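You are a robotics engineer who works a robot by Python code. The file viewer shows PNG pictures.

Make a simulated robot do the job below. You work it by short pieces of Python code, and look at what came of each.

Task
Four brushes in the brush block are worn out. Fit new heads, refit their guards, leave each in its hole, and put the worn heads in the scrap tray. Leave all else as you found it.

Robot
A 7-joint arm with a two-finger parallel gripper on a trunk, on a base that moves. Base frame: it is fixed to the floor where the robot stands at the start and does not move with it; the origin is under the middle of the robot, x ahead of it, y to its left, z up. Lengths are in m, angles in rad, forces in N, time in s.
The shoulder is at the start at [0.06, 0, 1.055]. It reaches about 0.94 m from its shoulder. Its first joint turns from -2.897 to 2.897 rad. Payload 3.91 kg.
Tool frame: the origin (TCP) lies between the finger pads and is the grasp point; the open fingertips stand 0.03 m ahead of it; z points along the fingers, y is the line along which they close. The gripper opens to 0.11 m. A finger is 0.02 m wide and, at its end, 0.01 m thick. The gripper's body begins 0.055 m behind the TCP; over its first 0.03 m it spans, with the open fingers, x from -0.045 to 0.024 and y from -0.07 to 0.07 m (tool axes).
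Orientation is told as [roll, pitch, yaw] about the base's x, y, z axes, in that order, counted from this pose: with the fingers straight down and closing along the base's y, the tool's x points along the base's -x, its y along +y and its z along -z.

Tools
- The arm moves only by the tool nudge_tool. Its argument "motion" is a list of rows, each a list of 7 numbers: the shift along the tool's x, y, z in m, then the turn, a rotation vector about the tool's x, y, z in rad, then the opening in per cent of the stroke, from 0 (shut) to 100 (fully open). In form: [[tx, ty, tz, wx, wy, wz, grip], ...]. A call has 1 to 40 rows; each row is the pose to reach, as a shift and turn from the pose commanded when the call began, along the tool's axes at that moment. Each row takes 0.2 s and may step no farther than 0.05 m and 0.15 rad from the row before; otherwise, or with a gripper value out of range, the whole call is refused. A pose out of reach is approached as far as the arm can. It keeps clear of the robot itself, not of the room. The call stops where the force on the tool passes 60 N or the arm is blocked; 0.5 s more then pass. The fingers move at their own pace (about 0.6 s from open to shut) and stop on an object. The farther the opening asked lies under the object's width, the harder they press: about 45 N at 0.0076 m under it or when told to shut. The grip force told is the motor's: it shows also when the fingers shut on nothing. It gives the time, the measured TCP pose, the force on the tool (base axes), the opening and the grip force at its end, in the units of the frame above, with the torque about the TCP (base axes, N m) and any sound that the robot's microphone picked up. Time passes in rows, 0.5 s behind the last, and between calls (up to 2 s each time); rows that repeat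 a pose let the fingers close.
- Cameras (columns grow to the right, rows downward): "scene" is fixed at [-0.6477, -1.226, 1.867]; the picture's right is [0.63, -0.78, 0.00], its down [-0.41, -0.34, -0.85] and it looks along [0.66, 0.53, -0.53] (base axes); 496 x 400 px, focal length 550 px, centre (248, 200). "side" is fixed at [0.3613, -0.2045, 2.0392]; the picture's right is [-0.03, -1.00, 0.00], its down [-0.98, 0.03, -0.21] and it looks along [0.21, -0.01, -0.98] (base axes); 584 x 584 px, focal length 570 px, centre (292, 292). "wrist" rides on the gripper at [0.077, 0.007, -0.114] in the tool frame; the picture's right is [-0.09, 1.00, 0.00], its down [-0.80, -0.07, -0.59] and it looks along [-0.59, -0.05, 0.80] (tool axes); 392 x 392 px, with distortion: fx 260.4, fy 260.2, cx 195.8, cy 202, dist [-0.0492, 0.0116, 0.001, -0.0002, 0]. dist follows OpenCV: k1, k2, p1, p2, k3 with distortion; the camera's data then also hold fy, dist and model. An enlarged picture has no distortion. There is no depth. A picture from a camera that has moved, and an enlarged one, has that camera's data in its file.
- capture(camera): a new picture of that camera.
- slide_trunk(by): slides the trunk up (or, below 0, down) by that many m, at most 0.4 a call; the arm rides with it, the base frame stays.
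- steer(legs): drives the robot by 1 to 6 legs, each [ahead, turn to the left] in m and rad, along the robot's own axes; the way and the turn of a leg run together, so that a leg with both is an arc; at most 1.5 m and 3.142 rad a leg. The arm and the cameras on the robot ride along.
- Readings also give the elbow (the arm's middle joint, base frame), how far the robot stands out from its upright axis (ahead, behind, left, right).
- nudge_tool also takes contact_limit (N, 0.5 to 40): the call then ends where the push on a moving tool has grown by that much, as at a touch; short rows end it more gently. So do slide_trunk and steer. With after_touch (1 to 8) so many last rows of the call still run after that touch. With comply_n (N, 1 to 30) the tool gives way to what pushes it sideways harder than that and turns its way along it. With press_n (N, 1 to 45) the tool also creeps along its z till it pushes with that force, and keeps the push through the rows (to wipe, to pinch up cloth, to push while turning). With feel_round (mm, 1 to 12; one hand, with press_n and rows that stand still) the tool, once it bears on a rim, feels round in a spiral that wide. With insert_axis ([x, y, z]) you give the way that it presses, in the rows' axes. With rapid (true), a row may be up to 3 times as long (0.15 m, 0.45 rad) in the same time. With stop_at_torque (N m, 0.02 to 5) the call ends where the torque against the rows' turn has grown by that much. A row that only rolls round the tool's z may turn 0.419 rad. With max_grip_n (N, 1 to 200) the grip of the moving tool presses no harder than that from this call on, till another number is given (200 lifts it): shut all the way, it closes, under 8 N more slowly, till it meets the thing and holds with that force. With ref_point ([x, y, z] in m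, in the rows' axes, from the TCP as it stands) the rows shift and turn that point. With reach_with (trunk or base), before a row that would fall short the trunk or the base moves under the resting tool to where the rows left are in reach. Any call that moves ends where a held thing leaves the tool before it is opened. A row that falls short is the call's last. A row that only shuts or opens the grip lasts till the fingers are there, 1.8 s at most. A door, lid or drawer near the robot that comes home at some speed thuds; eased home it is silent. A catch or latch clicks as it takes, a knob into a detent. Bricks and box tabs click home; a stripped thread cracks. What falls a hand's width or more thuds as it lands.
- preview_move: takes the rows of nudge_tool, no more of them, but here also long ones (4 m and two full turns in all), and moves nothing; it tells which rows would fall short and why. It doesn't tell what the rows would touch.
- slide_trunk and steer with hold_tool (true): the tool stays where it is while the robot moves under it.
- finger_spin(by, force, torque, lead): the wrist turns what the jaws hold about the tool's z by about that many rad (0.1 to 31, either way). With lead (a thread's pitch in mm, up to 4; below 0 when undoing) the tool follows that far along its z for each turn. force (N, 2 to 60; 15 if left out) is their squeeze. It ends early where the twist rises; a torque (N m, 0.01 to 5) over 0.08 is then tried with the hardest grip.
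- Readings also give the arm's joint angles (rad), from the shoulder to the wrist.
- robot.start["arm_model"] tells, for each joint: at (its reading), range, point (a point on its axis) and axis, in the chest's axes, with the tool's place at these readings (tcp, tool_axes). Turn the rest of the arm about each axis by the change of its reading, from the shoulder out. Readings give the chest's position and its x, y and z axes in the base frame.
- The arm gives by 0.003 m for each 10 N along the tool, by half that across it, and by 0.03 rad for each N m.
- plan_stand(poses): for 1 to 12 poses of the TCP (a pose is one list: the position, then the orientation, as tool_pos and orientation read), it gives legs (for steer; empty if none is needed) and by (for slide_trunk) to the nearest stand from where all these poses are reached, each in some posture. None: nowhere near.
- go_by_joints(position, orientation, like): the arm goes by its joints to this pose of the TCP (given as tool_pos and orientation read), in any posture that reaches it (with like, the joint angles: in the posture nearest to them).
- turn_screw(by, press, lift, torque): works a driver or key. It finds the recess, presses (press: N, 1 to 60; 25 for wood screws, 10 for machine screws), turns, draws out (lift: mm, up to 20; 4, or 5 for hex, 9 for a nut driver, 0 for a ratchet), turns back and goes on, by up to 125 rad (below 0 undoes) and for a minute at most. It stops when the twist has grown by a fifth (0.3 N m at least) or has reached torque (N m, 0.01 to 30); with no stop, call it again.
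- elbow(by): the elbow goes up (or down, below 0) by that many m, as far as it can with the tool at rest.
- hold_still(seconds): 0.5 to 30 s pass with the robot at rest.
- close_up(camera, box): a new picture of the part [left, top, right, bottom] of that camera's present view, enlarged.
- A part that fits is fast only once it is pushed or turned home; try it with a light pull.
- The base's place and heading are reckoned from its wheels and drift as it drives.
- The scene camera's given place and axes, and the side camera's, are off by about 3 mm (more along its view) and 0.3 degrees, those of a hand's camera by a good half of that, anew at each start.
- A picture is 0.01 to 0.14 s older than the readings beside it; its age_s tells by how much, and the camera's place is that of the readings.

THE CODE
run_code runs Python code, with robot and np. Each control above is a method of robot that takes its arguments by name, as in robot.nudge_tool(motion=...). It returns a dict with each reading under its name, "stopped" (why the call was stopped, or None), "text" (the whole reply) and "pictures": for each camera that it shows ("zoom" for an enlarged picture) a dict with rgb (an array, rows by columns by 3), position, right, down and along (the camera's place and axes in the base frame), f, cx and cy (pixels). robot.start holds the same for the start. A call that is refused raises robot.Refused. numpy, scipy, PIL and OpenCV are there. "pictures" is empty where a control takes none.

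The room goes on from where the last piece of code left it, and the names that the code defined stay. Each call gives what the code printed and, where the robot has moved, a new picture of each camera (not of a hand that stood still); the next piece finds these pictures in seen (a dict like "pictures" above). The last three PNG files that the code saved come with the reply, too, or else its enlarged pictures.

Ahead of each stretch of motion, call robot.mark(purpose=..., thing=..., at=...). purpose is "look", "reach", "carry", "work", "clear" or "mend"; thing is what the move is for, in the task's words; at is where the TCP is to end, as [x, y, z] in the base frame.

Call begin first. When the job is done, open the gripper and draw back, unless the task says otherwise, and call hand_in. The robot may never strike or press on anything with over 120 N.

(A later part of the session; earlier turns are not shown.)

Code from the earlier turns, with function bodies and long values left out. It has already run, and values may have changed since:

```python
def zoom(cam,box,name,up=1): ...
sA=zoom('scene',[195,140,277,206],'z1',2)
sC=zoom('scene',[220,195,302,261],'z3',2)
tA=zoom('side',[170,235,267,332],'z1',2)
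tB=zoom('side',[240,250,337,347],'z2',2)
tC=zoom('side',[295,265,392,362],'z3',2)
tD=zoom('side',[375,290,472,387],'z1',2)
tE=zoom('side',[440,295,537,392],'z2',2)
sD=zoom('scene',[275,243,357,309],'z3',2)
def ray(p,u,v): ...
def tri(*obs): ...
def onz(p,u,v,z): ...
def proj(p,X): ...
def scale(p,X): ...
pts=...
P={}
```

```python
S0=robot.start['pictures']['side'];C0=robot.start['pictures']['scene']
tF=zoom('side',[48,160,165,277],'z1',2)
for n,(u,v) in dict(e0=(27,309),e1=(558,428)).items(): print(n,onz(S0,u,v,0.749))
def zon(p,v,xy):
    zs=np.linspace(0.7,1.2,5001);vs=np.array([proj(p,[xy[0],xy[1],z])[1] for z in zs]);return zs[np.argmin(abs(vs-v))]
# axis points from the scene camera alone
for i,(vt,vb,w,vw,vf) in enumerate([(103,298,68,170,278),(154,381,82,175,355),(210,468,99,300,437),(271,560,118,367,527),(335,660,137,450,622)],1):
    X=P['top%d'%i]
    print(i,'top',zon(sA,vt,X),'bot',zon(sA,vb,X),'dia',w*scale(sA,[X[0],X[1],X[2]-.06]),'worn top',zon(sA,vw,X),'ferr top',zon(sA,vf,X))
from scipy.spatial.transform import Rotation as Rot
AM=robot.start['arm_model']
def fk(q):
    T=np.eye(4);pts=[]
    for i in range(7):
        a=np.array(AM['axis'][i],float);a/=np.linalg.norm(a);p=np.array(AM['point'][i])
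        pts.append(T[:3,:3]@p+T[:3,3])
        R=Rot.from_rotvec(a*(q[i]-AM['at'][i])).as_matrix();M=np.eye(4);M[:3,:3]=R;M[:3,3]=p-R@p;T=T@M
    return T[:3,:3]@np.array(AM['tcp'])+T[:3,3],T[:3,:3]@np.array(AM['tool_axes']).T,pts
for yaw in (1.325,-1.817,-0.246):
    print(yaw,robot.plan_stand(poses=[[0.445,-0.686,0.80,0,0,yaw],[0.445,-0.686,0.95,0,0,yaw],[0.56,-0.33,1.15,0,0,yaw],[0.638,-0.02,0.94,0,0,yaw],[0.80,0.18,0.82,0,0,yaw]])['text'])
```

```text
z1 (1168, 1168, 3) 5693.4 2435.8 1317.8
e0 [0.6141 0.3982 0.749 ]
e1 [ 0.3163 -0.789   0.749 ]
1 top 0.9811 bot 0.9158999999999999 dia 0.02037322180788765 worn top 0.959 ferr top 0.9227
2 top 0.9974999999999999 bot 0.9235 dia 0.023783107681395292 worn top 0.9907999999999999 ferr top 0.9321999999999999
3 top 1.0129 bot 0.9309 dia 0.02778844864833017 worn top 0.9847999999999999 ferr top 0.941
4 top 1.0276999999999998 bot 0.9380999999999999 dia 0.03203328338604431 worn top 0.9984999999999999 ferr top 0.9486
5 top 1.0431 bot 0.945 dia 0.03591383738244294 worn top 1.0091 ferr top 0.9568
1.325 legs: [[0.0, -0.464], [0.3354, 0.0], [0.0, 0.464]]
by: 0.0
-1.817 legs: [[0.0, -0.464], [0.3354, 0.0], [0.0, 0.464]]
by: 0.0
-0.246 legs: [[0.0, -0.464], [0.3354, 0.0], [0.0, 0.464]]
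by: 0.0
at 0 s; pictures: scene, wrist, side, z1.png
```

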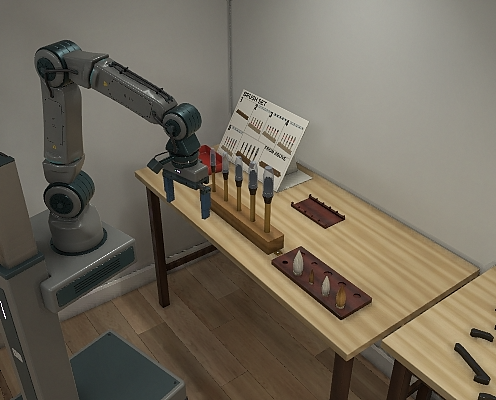

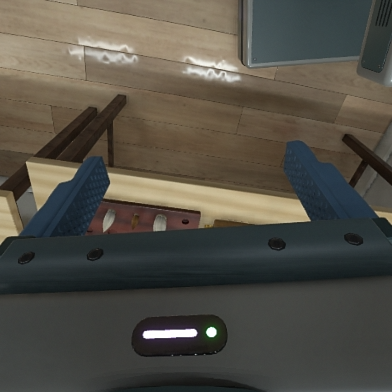

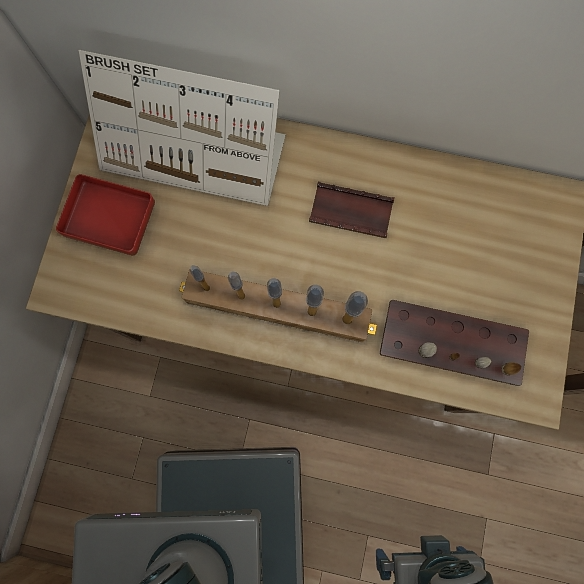

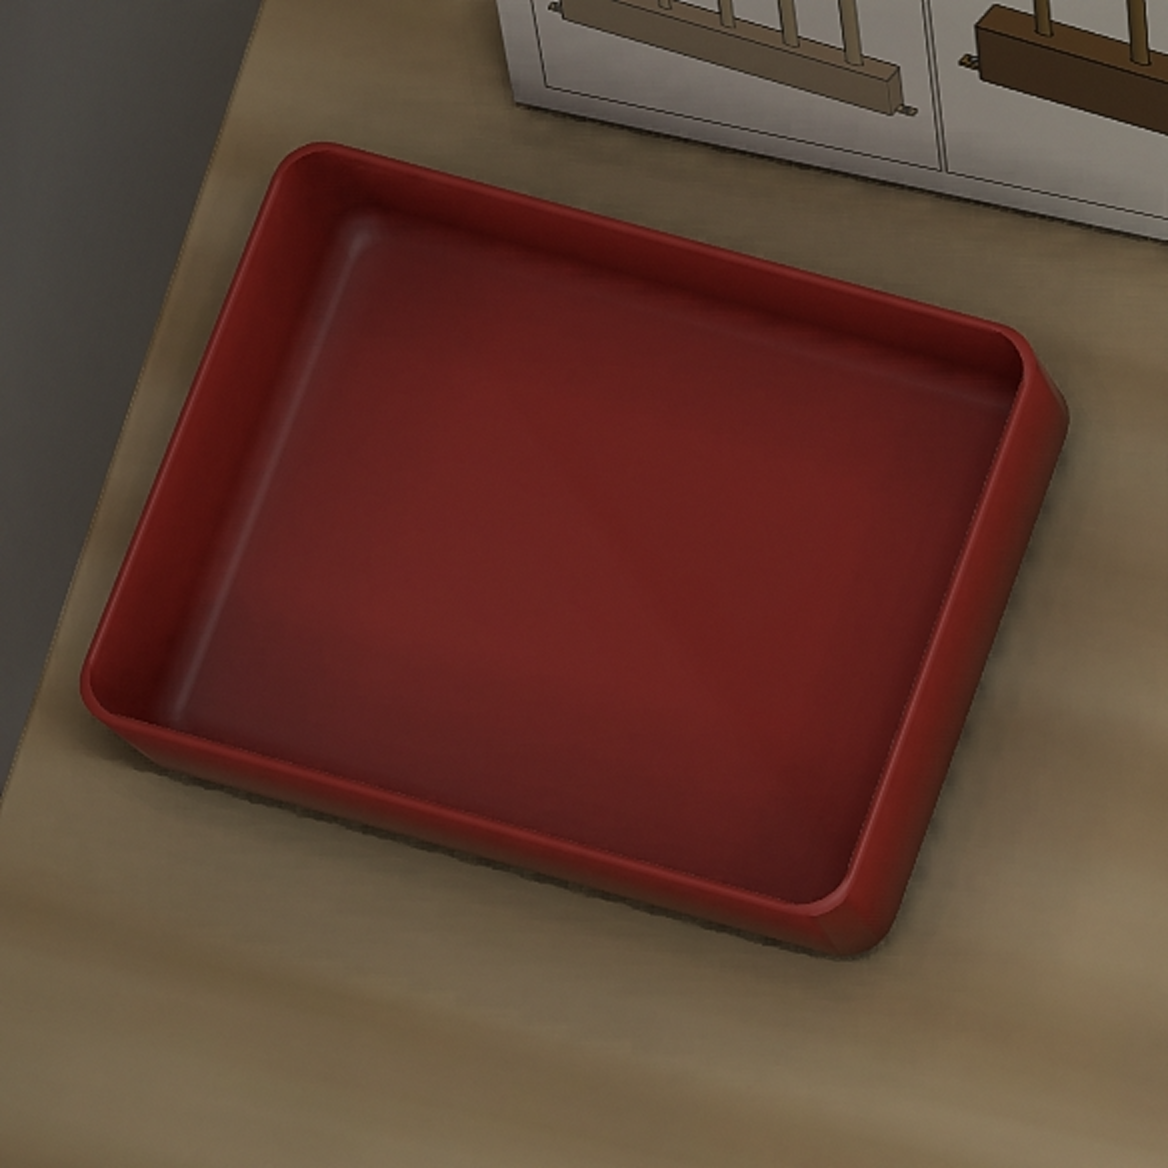

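```python
for n,(u,v) in dict(a=(305,140),b=(1035,335),c=(835,925),d=(72,705)).items(): print(n,onz(tF,u,v,0.785))
for n,(u,v) in dict(c=(875,965),b=(1075,400)).items(): print('floor',n,onz(tF,u,v,0.75))
print('sheet',onz(S0,99,171,0.75),onz(S0,268,205,0.75),tri((S0,79,50),(C0,243,90)),tri((S0,279,90),(C0,311,121)))
R0=np.diag([-1.,1,-1])
def Rof(o): return Rot.from_euler('xyz',o).as_matrix()@R0
cur_p=np.array(robot.start['tool_pos']);cur_R=Rof(robot.start['orientation'])
def row(p,R,g,p0,R0_):
    return list(R0_.T@(np.array(p)-p0))+list(Rot.from_matrix(R0_.T@R).as_rotvec())+[g]
def test(L,th,yaw):
    bx,by=L/th*np.sin(th),L/th*(1-np.cos(th))
    Rz=Rot.from_euler('z',-th).as_matrix()
    out=[]
    for X in ([0.56,-0.33,1.15],[0.445,-0.686,0.80],[0.445,-0.686,0.92],[0.638,-0.02,0.94],[0.638,-0.02,1.1],[0.80,0.2,0.82],[0.80,0.2,0.95]):
        Y=Rz@(np.array(X)-[bx,by,0])
        t=robot.plan_stand(poses=[list(Y)+[0,0,yaw-th]])
        out.append((round(float(np.hypot(Y[0]-.06,Y[1])),3),len(t['legs']) if t['legs'] is not None else None,t['by']))
    print(L,th,round(bx,3),round(by,3),yaw,out)
for L,th in ((0.15,-0.5),(0.2,-0.6),(0.22,-0.6),(0.25,-0.6)):
    for yaw in (1.325,-1.817): test(L,th,yaw)
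```

```text
a [0.9273 0.2829 0.785 ]
b [0.8739 0.1097 0.785 ]
c [0.7317 0.1518 0.785 ]
d [0.7891 0.3294 0.785 ]
floor c [0.732 0.152 0.75 ]
floor b [0.8714 0.1084 0.75  ]
sheet [0.9497 0.2475 0.75  ] [ 0.8518 -0.1602  0.75  ] (array([1.0919, 0.21  , 1.0115]), [0.0033, 0.0033]) (array([ 0.9956, -0.1969,  1.0123]), [0.0022, 0.0022])
0.15 -0.5 0.144 -0.037 1.325 [(0.45, 0, 0.0), (0.668, 3, 0.0), (0.668, 3, 0.0), (0.444, 0, 0.0), (0.444, 0, 0.0), (0.659, 1, 0.0), (0.659, 1, 0.0)]
0.15 -0.5 0.144 -0.037 -1.817 [(0.45, 0, 0.0), (0.668, 3, 0.0), (0.668, 3, 0.0), (0.444, 0, 0.0), (0.444, 0, 0.0), (0.659, 1, 0.0), (0.659, 1, 0.0)]
0.2 -0.6 0.188 -0.058 1.325 [(0.401, 0, 0.0), (0.629, 1, 0.0), (0.629, 1, 0.0), (0.407, 0, 0.0), (0.407, 0, 0.0), (0.634, 1, 0.0), (0.634, 1, 0.0)]
0.2 -0.6 0.188 -0.058 -1.817 [(0.401, 0, 0.0), (0.629, 1, 0.0), (0.629, 1, 0.0), (0.407, 0, 0.0), (0.407, 0, 0.0), (0.634, 1, 0.0), (0.634, 1, 0.0)]
0.22 -0.6 0.207 -0.064 1.325 [(0.382, 0, 0.0), (0.618, 1, 0.0), (0.618, 3, 0.0), (0.389, 0, 0.0), (0.389, 0, 0.0), (0.62, 1, 0.0), (0.62, 1, 0.1)]
0.22 -0.6 0.207 -0.064 -1.817 [(0.382, 0, 0.0), (0.618, 1, 0.0), (0.618, 3, 0.0), (0.389, 0, 0.0), (0.389, 0, 0.0), (0.62, 1, 0.0), (0.62, 1, 0.1)]
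0.25 -0.6 0.235 -0.073 1.325 [(0.354, 0, 0.0), (0.601, 3, 0.0), (0.601, 1, 0.0), (0.364, 0, 0.0), (0.364, 0, 0.0), (0.6, 1, 0.0), (0.6, 1, 0.0)]
0.25 -0.6 0.235 -0.073 -1.817 [(0.354, 0, 0.0), (0.601, 3, 0.0), (0.601, 1, 0.0), (0.364, 0, 0.0), (0.364, 0, 0.0), (0.6, 1, 0.0), (0.6, 1, 0.0)]
at 0 s; pictures: scene, wrist, side
```

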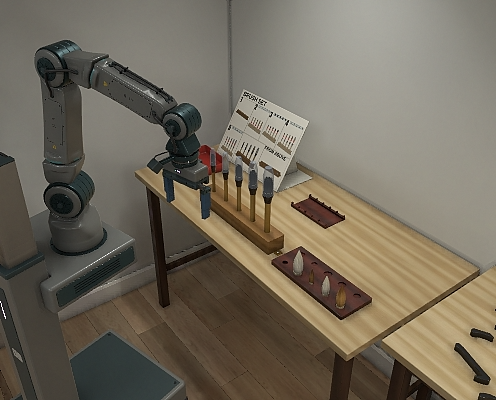

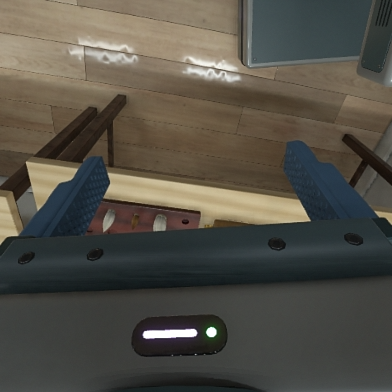

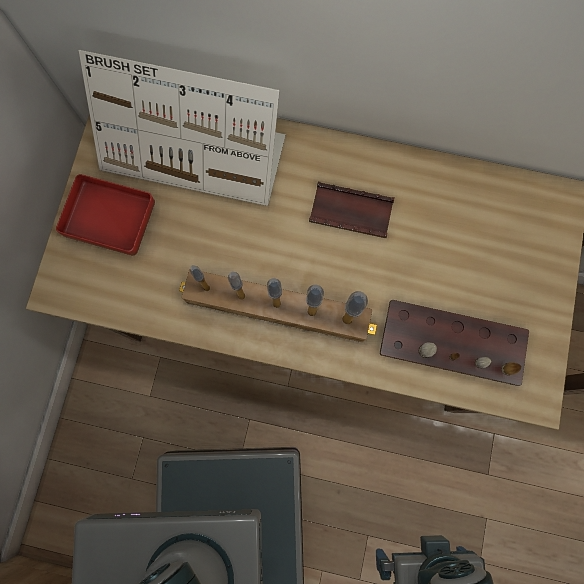

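```python
def prev(L,th,yaw,Xs):
    bx,by=L/th*np.sin(th),L/th*(1-np.cos(th))
    Rz=Rot.from_euler('z',-th).as_matrix()
    rows=[row(Rz@(np.array(X)-[bx,by,0]),Rof([0,0,yaw-th]),50,cur_p,cur_R) for X in Xs]
    r=robot.preview_move(motion=rows)
    print(L,th,yaw,r['text'])
tour=[[0.56,-0.33,1.15],[0.56,-0.33,0.98],[0.445,-0.686,0.92],[0.445,-0.686,0.80],[0.638,-0.02,1.1],[0.638,-0.02,0.94],[0.80,0.2,0.95],[0.80,0.2,0.80]]
for L,th in ((0.15,-0.5),(0.2,-0.6),(0.25,-0.6)):
    for yaw in (1.325,-1.817): prev(L,th,yaw,tour)
```

```text
0.15 -0.5 1.325 every row is in reach
0.15 -0.5 -1.817 every row is in reach
0.2 -0.6 1.325 every row is in reach
0.2 -0.6 -1.817 every row is in reach
0.25 -0.6 1.325 every row is in reach
0.25 -0.6 -1.817 every row is in reach
at 0 s; pictures: scene, wrist, side
```

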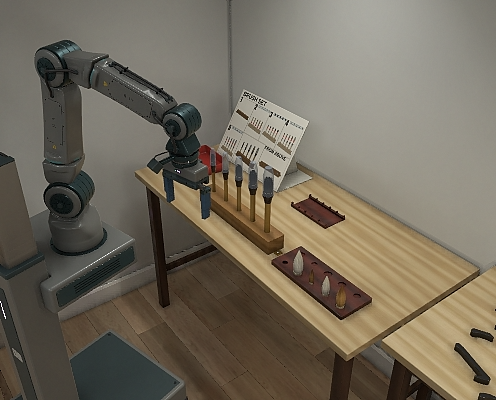

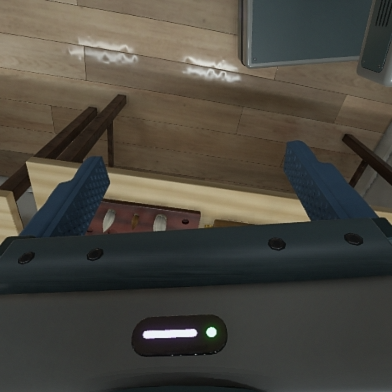

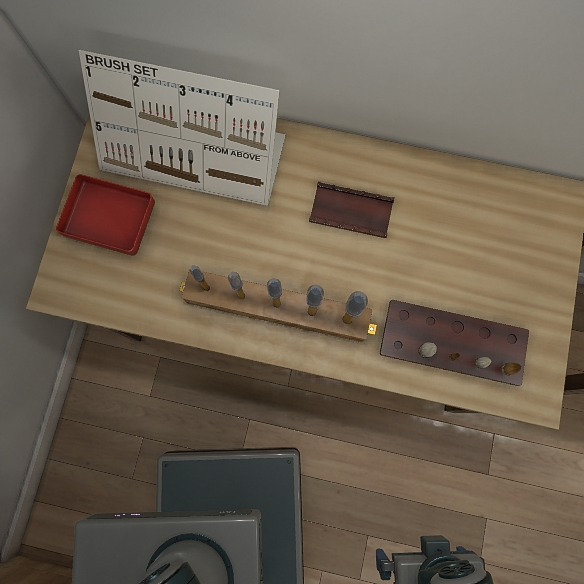

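```python
robot.mark(purpose="reach",thing="brush block",at=[0.09,-0.46,1.147])
r=robot.steer(legs=[[0.2,-0.6]])
print(r['text'])
```

```text
clock: 2.3
tool_pos: [0.1003, -0.4607, 1.1472]
orientation: [0.0, 0.0, -0.584]
wrist_force: [0.3, 0.1, -0.3]
ft_torque: [0.02, 0.0, 0.0]
gripper_width: 0.1098
grasp_force: 0.1
joint angles: [1.004, 0.04, -0.36, 1.876, 0.016, 1.229, -1.368]
elbow: [0.2291, -0.1428, 1.4329]
trunk travel left (down, up): [-0.5, 0.11]
robot x, y, heading: [0.1871, -0.0609, -0.581]
stands out: [0.252, 0.253, 0.258, 0.455]
chest position: [0.1914, -0.059, 1.0547]
chest axes: [[0.8345, -0.551, -0.0002], [0.551, 0.8345, 0.0001], [0.0001, -0.0002, 1.0]]
at 2 s; pictures: scene, wrist, side
```

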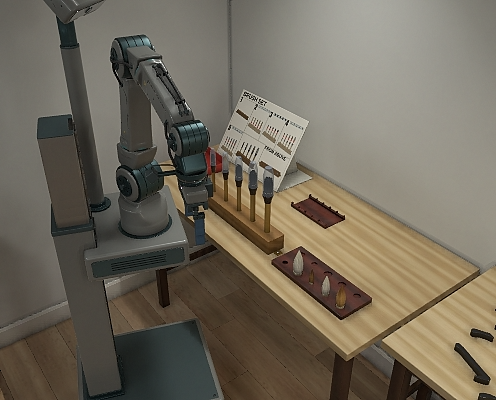

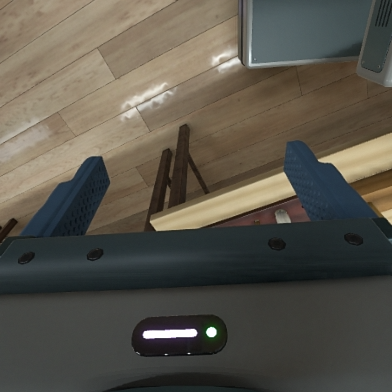

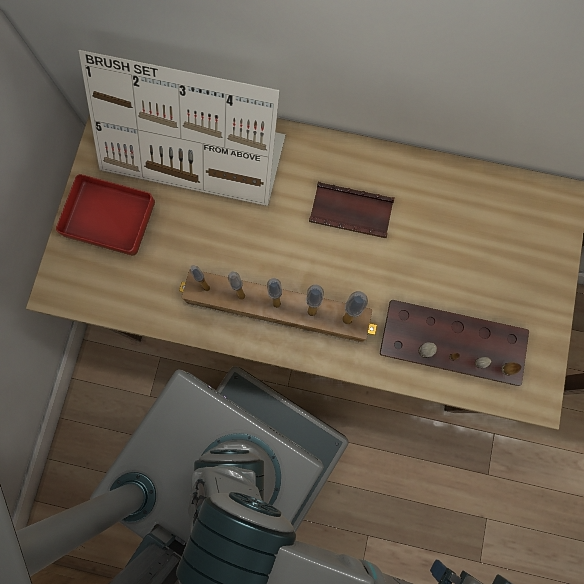

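```python
from scipy.interpolate import CubicSpline
YAW=1.325
ST=dict(p=np.array(r['tool_pos']),R=Rof(r['orientation']),g=100.)
LOG=[]
def G(w): return float(np.clip(w/0.11*100,0,100))
def brief(r):
    print('t',r['clock'],'pos',r['tool_pos'],'ori',r['orientation'],'F',r['wrist_force'],'T',r['ft_torque'],'w',r['gripper_width'],'gf',r['grasp_force'],'stop',r['stopped'])
    known=('clock','tool_pos','orientation','wrist_force','ft_torque','gripper_width','grasp_force','trunk travel','robot x','stands out','chest axes','chest position')
    for l in r['text'].split('\n'):
        if not l.startswith(known): print('   ',l)
def send(poses,**kw):
    rows=[row(p,R,g,ST['p'],ST['R']) for p,R,g in poses]
    r=robot.nudge_tool(motion=[[float(a) for a in x] for x in rows],**kw)
    ST['p'],ST['R'],ST['g']=np.array(poses[-1][0],float),poses[-1][1],poses[-1][2]
    if r['stopped'] or 'press_n' in kw or 'comply_n' in kw:
        ST['p'],ST['R']=np.array(r['tool_pos']),Rof(r['orientation'])
    ST['r']=r;LOG.append(r);brief(r)
    return r
def curve(way,rad=0.04):
    W=[np.array(w,float) for w in way];out=[W[0]]
    for i in range(1,len(W)-1):
        a,b,c=W[i-1],W[i],W[i+1];la,lc=np.linalg.norm(b-a),np.linalg.norm(c-b)
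        rr=rad[i-1] if hasattr(rad,'__len__') else rad
        ra=min(rr,la*(1 if i==1 else .5));rc=min(rr,lc*(1 if i==len(W)-2 else .5))
        s,e=b+(a-b)/la*ra,b+(c-b)/lc*rc
        for t in np.linspace(0,1,15): out.append((1-t)**2*s+2*t*(1-t)*b+t*t*e)
    out.append(W[-1]);out=np.array(out)
    s=np.r_[0,np.cumsum(np.linalg.norm(np.diff(out,axis=0),axis=1))]
    return out,s
def plan(way,R=None,g=None,v=0.045,v0=0.012,v1=0.008,acc=0.014,rad=0.04,gat=(0.0,0.6)):
    pts,s=curve([ST['p']]+list(way),rad);L=s[-1]
    R=ST['R'] if R is None else R;g=ST['g'] if g is None else g
    rv=Rot.from_matrix(ST['R'].T@R).as_rotvec();ang=np.linalg.norm(rv)
    if ang>1e-3: v=min(v,0.14*L/ang)
    n=1
    while True:
        st=np.array([min(v,v0+acc*i,v1+acc*(n-1-i)) for i in range(n)])
        if st.sum()>=L-1e-9: break
        n+=1
    ss=np.cumsum(st)*L/st.sum();out=[]
    for x in ss:
        f=x/L;p=np.array([np.interp(x,s,pts[:,k]) for k in range(3)])
        gg=g if (gat[1]<=gat[0] and f>=gat[0]) else ST['g']+(g-ST['g'])*np.clip((f-gat[0])/max(gat[1]-gat[0],1e-6),0,1)
        out.append((p,ST['R']@Rot.from_rotvec(rv*f).as_matrix(),float(gg)))
    return out
VIEWS={}
def wshot(name,box=[60,0,332,272],up=2):
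    p=zoom('wrist',box,name,up);p['tp']=np.array(ST['r']['tool_pos']);p['tR']=Rof(ST['r']['orientation']);VIEWS[name]=p;return p
RD=Rof([0,0,YAW])
robot.mark(purpose="reach",thing="guard of brush 5",at=[0.50,-0.47,1.12])
ps=plan([[0.33,-0.53,1.14],[0.50,-0.47,1.12]],R=RD,g=G(0.07),rad=0.15)
print(len(ps))
r=send(ps)
w1=wshot('w1',[30,0,362,332],3)
```

```text
16
t 6.0 pos [0.4999, -0.469, 1.1182] ori [-0.003, 0.003, 1.325] F [-0.1, -0.5, 0.5] T [-0.02, 0.02, 0.01] w 0.0697 gf 0.1 stop None
    joint angles: [0.511, 0.215, 0.147, 1.738, -0.031, 1.189, -2.264]
    elbow: [0.3011, -0.1959, 1.4179]
    joints allow a turn about the tool's z of: [5.411, -0.698]
w1 (1176, 1176, 3) 883.8000000000001 586.8 719.4000000000001
at 6 s; pictures: scene, wrist, side, w1.png
```

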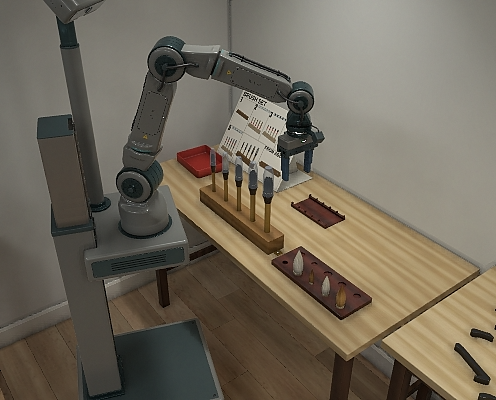

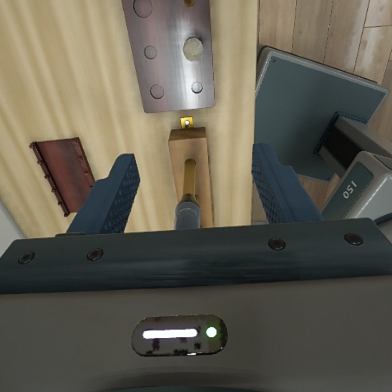

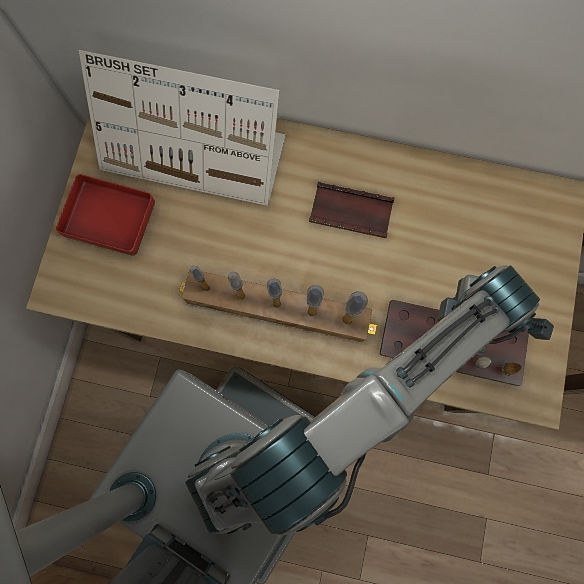

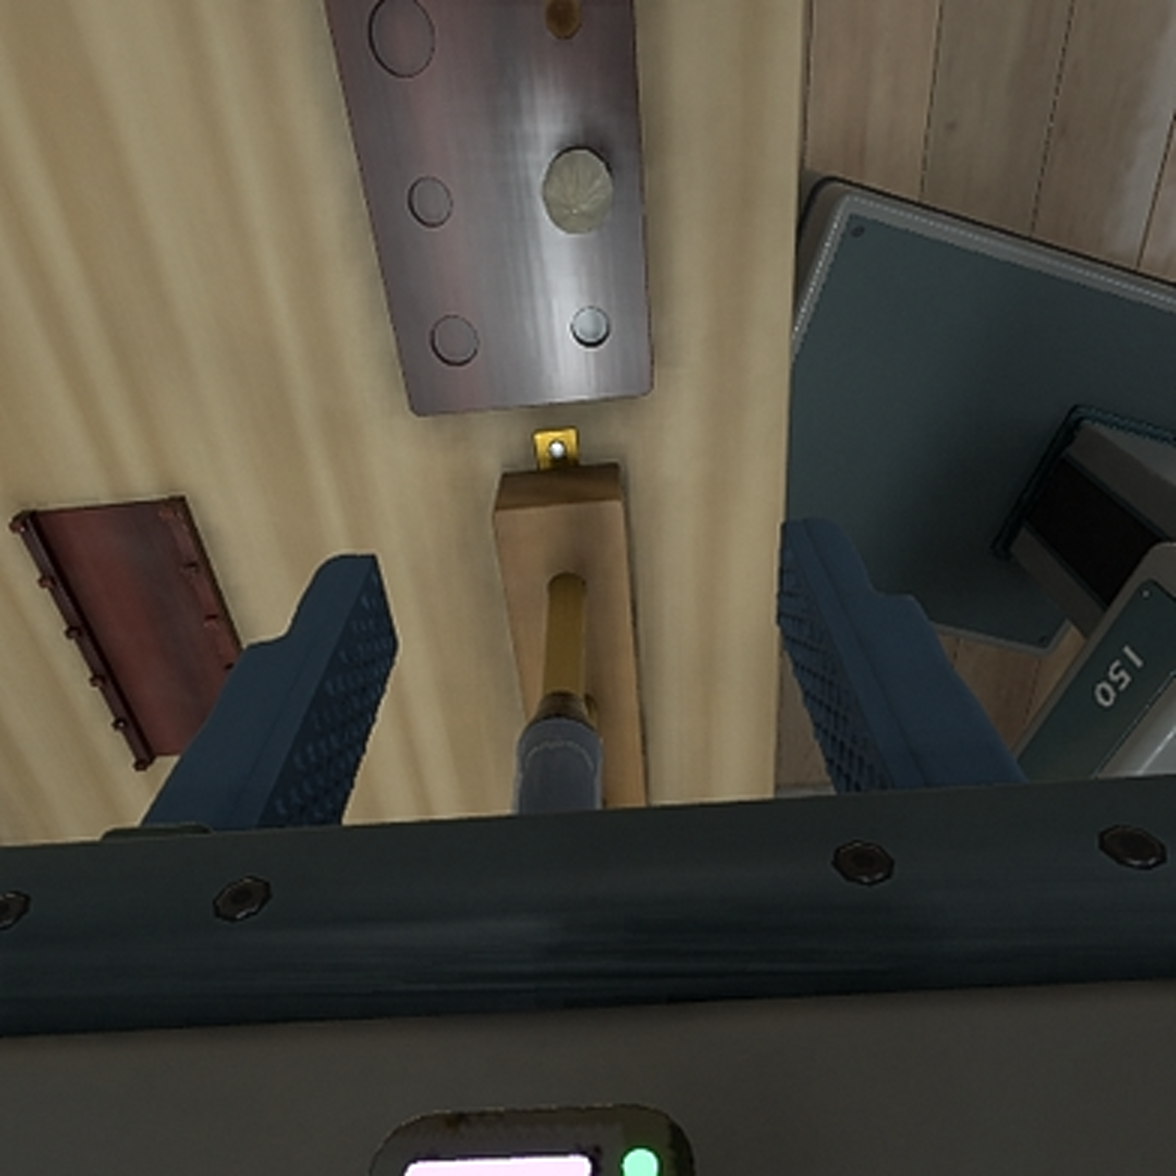

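```python
w1a=wshot('w1a',[135,45,225,135],3)
w1b=wshot('w1b',[125,135,265,275],3)
s1=zoom('scene',[258,125,340,191],'z3',2)
for k in ('screw','tip5','rk0','rk1','hole5'): print(k,proj(w1a,P[k]),proj(w1b,P[k]))
def toolpt(r,x): return np.array(r['tool_pos'])+Rof(r['orientation'])@np.array(x)
w=r['gripper_width']
for sx in (1,-1):
    for sy in (1,-1):
        print(sx,sy,proj(w1b,toolpt(r,[sx*.01,sy*w/2,.03])),proj(s1,toolpt(r,[sx*.01,sy*w/2,.03])),proj(s1,toolpt(r,[sx*.01,sy*(w/2+.01),.03])))
print(w1['tR'].T@(w1['position']-w1['tp']),w1['tR'].T@w1['right'],w1['tR'].T@w1['along'])
```

```text
w1a (1176, 1176, 3) 3288.6000000000004 791.4000000000001 2026.1999999999998
w1b (1176, 1176, 3) 2170.2 594.3 563.0999999999999
z3 (800, 992, 3) 6647.6 -121.0 908.0
screw [687.249  997.5734] [ 525.569  -115.7073]
tip5 [773.7917  76.1613] [ 582.68   -723.7619]
rk0 [820.4142 531.9955] [ 613.4469 -422.9496]
rk1 [217.2435  49.3781] [ 215.4049 -741.4365]
hole5 [ 721.6657 1526.2534] [548.2812 233.1772]
1 1 [1073.5988   70.5381] [367.7317 684.9911] [334.8631 698.0965]
1 -1 [108.4052 148.7874] [590.9874 595.9741] [622.2047 583.5271]
-1 1 [1062.1996  314.7677] [312.4322 650.9428] [279.6707 663.8231]
-1 -1 [164.7092 382.2418] [535.0103 563.4356] [566.1398 551.1969]
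[ 0.0765  0.0066 -0.1148] [-0.0874  0.9962  0.0009] [-0.5934 -0.0529  0.8031]
at 6 s; pictures: w1a.png, w1b.png, z3.png
```

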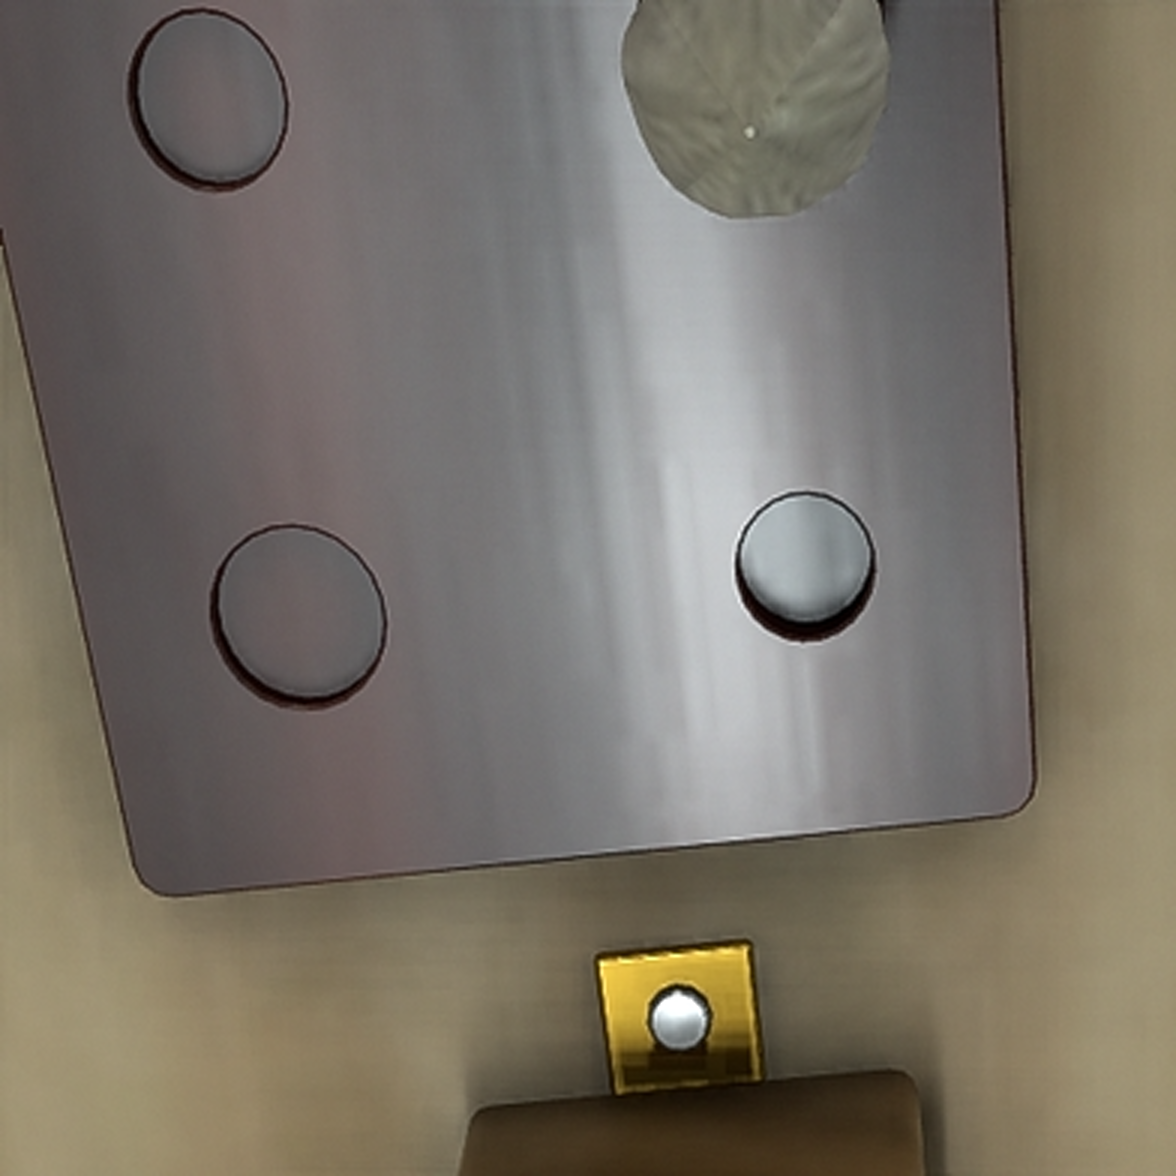

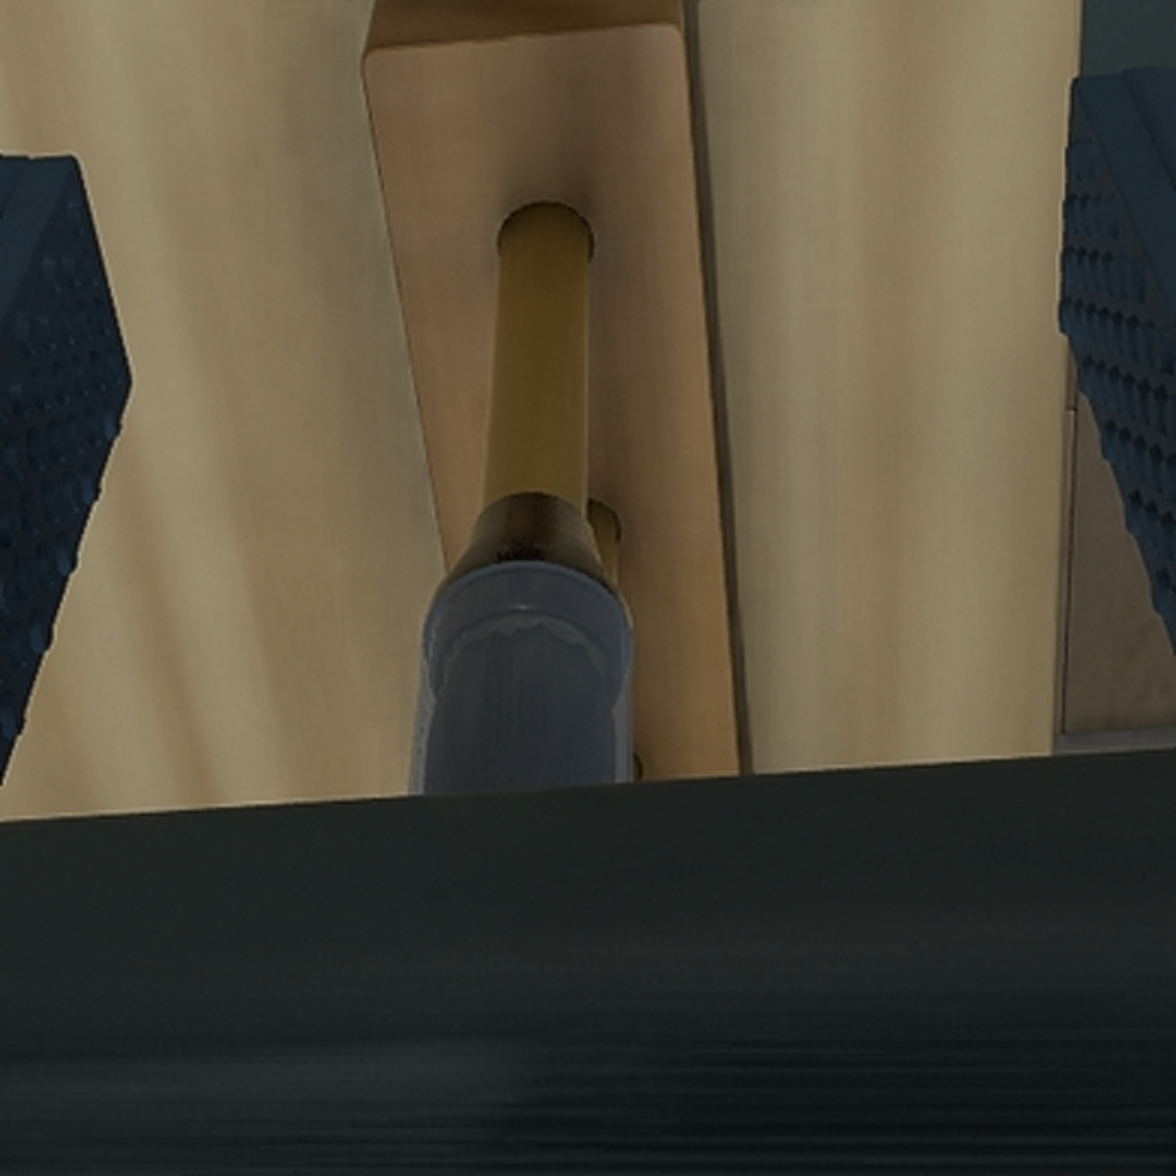

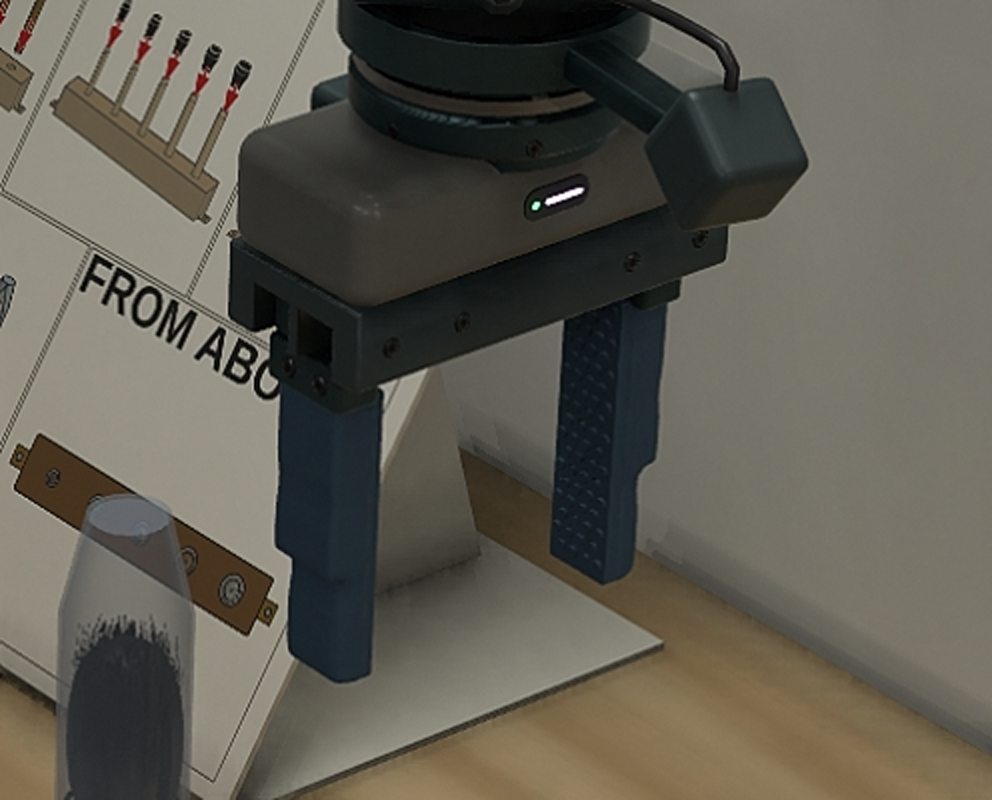

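```python
from scipy.optimize import least_squares
E_p=np.array([0.0769,0.0066,-0.1141])
E_R=np.c_[w1['tR'].T@w1['right'],w1['tR'].T@w1['down'],w1['tR'].T@w1['along']]
def camR(p):
    M=np.c_[p['right'],p['down'],p['along']];U,_,V=np.linalg.svd(M);return U@V
U_,_,V_=np.linalg.svd(E_R);E_R=U_@V_
def kind(p):
    if np.allclose(p['position'],S0['position']): return 'side'
    if np.allclose(p['position'],C0['position']): return 'scene'
    return 'wrist'
OBS=[]  # (pointname, picture, u, v, sigma)
for k,o in pts.items():
    for p,u,v in o: OBS.append((k,p,u,v,1.5 if not k.startswith('hole') else 2.0))
OBS+=[('rkb0',tD,348,302,1.5),('rk4',tE,866,528,1.5),('rk2',tE,213,385,1.5),('screw',sD,41,112,1.5)]
OBS+=[('screw',w1a,680,1018,3),('tip5',w1a,750,132,2),('rk0',w1a,806,566,2),('rk1',w1a,209,100,2),('rkb0',w1a,299,617,2),('hole5',w1b,545,243,2.5),('rk2',w1,401,36,1.5)]
# finger corner observations: (picture, reading, sx, sy, u, v, sigma)
FOBS=[(w1b,r,1,-1,77,157,4),(w1b,r,-1,-1,131,382,4),(w1b,r,1,1,1072,80,4),(w1b,r,-1,1,1060,325,4),
      (s1,r,-1,-1,551,553,2),(s1,r,1,-1,603,584,2),(s1,r,1,1,371,677,3)]
TOOLV={}
def vkey(p): return tuple(np.round(p['position'],4))
def reg(r,p): TOOLV[id(r)]=(vkey(p),p,r)
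reg(r,w1)
def BA(verbose=True):
    vs=sorted({vkey(o[1]) for o in OBS if kind(o[1])=='wrist'}|{t[0] for t in TOOLV.values()})
    free=sorted({o[0] for o in OBS if not (o[0][:4] in('hole',) or o[0][:3] in('top','fer','gbo') or o[0].startswith('rk'))})
    idx={};x0=[];sg=[]
    def add(n,v,s):
        idx[n]=slice(len(x0),len(x0)+len(v));x0.extend(v);sg.extend(s)
    add('odo',[0,0,0],[.005,.005,.01])
    for c in('side','scene'): add(c,[0]*6,[.003,.003,.005]+[.005]*3)
    add('wrist',[0]*6,[.0018,.0018,.0025]+[.003]*3)
    for v in vs: add(v,[0]*6,[VS_T]*3+[VS_R]*3)
    add('fing',[.01,.001,.03],[.0005,.001,.0005])
    add('blk',[.5993,-.1759,.802,-1.817,.0797],[1]*5)
    add('topz',[.981,.998,1.013,1.028,1.043],[1]*5)
    add('ferz',[.923,.932,.941,.949,.957],[.01]*5)
    add('gboz',[.916,.9235,.931,.938,.945],[.01]*5)
    for i in range(1,6): add('lean%d'%i,[0,0],[.0003]*2)
    add('rack',[.5056,-.4458,.7605,-1.817,.062,.07],[1]*6)
    for n in free: add(n,list(P[n]),[1]*3)
    x0=np.array(x0,float);sg=np.array(sg)
    def point(x,n):
        if n in idx: return x[idx[n]]
        if n.startswith('rk'):
            a=x[idx['rack']];d=np.array([np.cos(a[3]),np.sin(a[3]),0]);nn=np.array([-d[1],d[0],0])
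            i,j={'rk0':(0,0),'rkb0':(0,1),'rk1':(1,1),'rk2':(2,1),'rk3':(3,1),'rk4':(4,1),'rkf1':(1,0),'rkf2':(2,0),'rkf3':(3,0),'rkf4':(4,0)}[n]
            return a[:3]+d*a[4]*i+nn*a[5]*j
        a=x[idx['blk']];i=int(n[-1]);X=a[:3]+np.array([np.cos(a[3]),np.sin(a[3]),0])*a[4]*(i-3)
        if n.startswith('hole'): return X
        z=x[idx[n[:3]+'z']][i-1];l=x[idx['lean%d'%i]]*(z-.8)/.2
        return np.array([X[0]+l[0],X[1]+l[1],z])
    def tool(x,p):
        R=camR(p)@E_R.T;t=p['position']-R@E_p;e=x[idx[vkey(p)]] if vkey(p) in idx else np.zeros(6)
        return t+e[:3],Rot.from_rotvec(e[3:]).as_matrix()@R
    def cam(x,p):
        k=kind(p);e=x[idx[k]]
        if k=='wrist':
            t,R=tool(x,p);return t+R@(E_p+E_R@e[:3]),R@E_R@Rot.from_rotvec(e[3:]).as_matrix()
        R=camR(p);t=p['position']+R@e[:3];R=R@Rot.from_rotvec(e[3:]).as_matrix()
        o=x[idx['odo']];Rz=Rot.from_euler('z',o[2]).as_matrix();c=np.array([.19,-.06,0])
        return Rz@(t-c)+c+[o[0],o[1],0],Rz@R
    def pr(c,p,X):
        d=c[1].T@(X-c[0]);return np.array([p['cx']+p['f']*d[0]/d[2],p['cy']+p['f']*d[1]/d[2]])
    def res(x):
        out=[];cc={}
        def C(p):
            k=vkey(p)
            if k not in cc: cc[k]=cam(x,p)
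            return cc[k]
        for n,p,u,v,s in OBS: out+=list((pr(C(p),p,point(x,n))-[u,v])/s)
        f=x[idx['fing']]
        for p,rr,sx,sy,u,v,s in FOBS:
            t,R=tool(x,TOOLV[id(rr)][1]);X=t+R@np.array([sx*f[0],sy*(rr['gripper_width']/2+f[1]),f[2]])
            out+=list((pr(C(p),p,X)-[u,v])/s)
        return np.r_[out,(x-x0)/sg]
    s=least_squares(res,x0,x_scale=np.minimum(sg,.003));x=s.x
    cov=np.linalg.inv(s.jac.T@s.jac);sd=np.sqrt(np.diag(cov))
    if verbose:
        print('cost',s.cost,'n',len(OBS)*2+len(FOBS)*2)
        for n in idx:
            if not isinstance(n,tuple) and not n.startswith('lean'): print(n,x[idx[n]],sd[idx[n]])
        rr=s.fun
        for i,o in enumerate(OBS):
            if np.abs(rr[2*i:2*i+2]).max()>1.5: print('res',o[0],kind(o[1]),rr[2*i:2*i+2]*o[4])
        for i,o in enumerate(FOBS):
            j=i+len(OBS)
            if np.abs(rr[2*j:2*j+2]).max()>1.5: print('fres',i,rr[2*j:2*j+2]*o[6])
    def fix(p):
        t,R=cam(x,p);q=dict(p);q.update(position=t,right=R[:,0],down=R[:,1],along=R[:,2]);return q
    return dict(pt=lambda n:point(x,n),fix=fix,tool=lambda p:tool(x,p),x=x,idx=idx)
VS_T,VS_R=.0004,.001
B=BA()
for n in ['top%d'%i for i in range(1,6)]+['rkf%d'%i for i in range(1,5)]: print(n,B['pt'](n))
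```

```text
cost 15.098578276012294 n 112
odo [-0.      0.0014  0.0101] [0.0028 0.0025 0.0037]
side [-0.0001 -0.0002 -0.0012 -0.0033 -0.0035 -0.0012] [0.0025 0.0025 0.003  0.0011 0.0012 0.0025]
scene [-0.0004  0.0003  0.0009 -0.003  -0.0002 -0.003 ] [0.0027 0.0024 0.0044 0.0016 0.0019 0.0016]
wrist [ 0.0011 -0.0002  0.     -0.002   0.0018 -0.0018] [0.0004 0.0005 0.0013 0.0019 0.0021 0.0021]
fing [0.0098 0.0011 0.03  ] [0.0002 0.0003 0.0005]
blk [ 0.5998 -0.167   0.7937 -1.8094  0.0801] [0.0013 0.0014 0.0016 0.0033 0.0003]
topz [0.9727 0.989  1.005  1.0207 1.0365] [0.0014 0.0014 0.0013 0.0012 0.0011]
ferz [0.923 0.932 0.941 0.949 0.957] [0.01 0.01 0.01 0.01 0.01]
gboz [0.916  0.9235 0.931  0.938  0.945 ] [0.01 0.01 0.01 0.01 0.01]
rack [ 0.5081 -0.4396  0.7537 -1.8073  0.0621  0.0701] [0.0009 0.0009 0.0016 0.0032 0.0002 0.0003]
screw [ 0.5476 -0.3831  0.7439] [0.001  0.001  0.0017]
tip1 [ 0.4793 -0.5603  0.8088] [0.0009 0.0009 0.0015]
tip3 [ 0.4643 -0.6206  0.8259] [0.001  0.0009 0.0015]
tip4 [ 0.4498 -0.6809  0.8338] [0.0011 0.001  0.0015]
tip5 [ 0.4937 -0.5     0.8414] [0.0008 0.0008 0.0014]
fres 3 [ 0.0163 -6.0303]
top1 [ 0.6379 -0.0111  0.9727]
top2 [ 0.6188 -0.0895  0.989 ]
top3 [ 0.5995 -0.1671  1.005 ]
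top4 [ 0.5808 -0.2447  1.0207]
top5 [ 0.5619 -0.3223  1.0365]
rkf1 [ 0.4936 -0.4999  0.7537]
rkf2 [ 0.4791 -0.5603  0.7537]
rkf3 [ 0.4645 -0.6206  0.7537]
rkf4 [ 0.45   -0.681   0.7537]
at 6 s; pictures: none, as the robot has not moved
```

```python
X5=B['pt']('top5')
robot.mark(purpose="reach",thing="guard of brush 5",at=[X5[0],X5[1],0.995])
r=send(plan([[X5[0],X5[1],1.10],[X5[0],X5[1],1.045]],g=G(0.06),rad=0.045))
w2=wshot('w2',[105,20,285,200],3);reg(r,w2)
w2b=wshot('w2b',[125,110,265,250],3)
s2=zoom('scene',[228,140,310,206],'z3',2)
def tool_from_cam(p):
    R=camR(p)@E_R.T;return p['position']-R@E_p,Rot.from_matrix(R@R0).as_euler('xyz')
print(ST['p'],tool_from_cam(w2),tool_from_cam(w1))
for k in ('screw','hole5','top5','rk0','rkb0'): print(k,proj(B['fix'](w2),B['pt'](k)),proj(B['fix'](w2b),B['pt'](k)))
```

```text
t 8.1 pos [0.5611, -0.3226, 1.0446] ori [-0.004, 0.0, 1.323] F [-0.3, -0.5, -0.6] T [0.04, -0.01, 0.0] w 0.0606 gf 0.0 stop None
    joint angles: [0.293, 0.141, 0.276, 2.07, -0.047, 0.934, -1.899]
    elbow: [0.3074, -0.1541, 1.4282]
    joints allow a turn about the tool's z of: [4.887, -1.222]
w2 (1176, 1176, 3) 1649.6999999999998 592.8 1188.6
w2b (1176, 1176, 3) 2164.8 594.3 773.6999999999999
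z3 (800, 992, 3) 6647.6 242.0 726.6
[ 0.5619 -0.3223  1.045 ] (array([ 0.5608, -0.3223,  1.0445]), array([-0.0022,  0.0021,  1.3237])) (array([ 0.5   , -0.4686,  1.1189]), array([-0.003,  0.003,  1.325]))
screw [556.5731  56.5857] [ 546.7616 -711.7729]
hole5 [585.3642 431.5999] [ 584.5425 -219.6648]
top5 [ 568.9976 1068.2138] [563.0655 615.7246]
rk0 [ 656.1129 -390.6321] [  677.3816 -1298.6293]
rkb0 [ 269.8247 -339.6486] [  170.4793 -1231.7268]
at 8 s; pictures: scene, wrist, side, w2.png, w2b.png, z3.png
```

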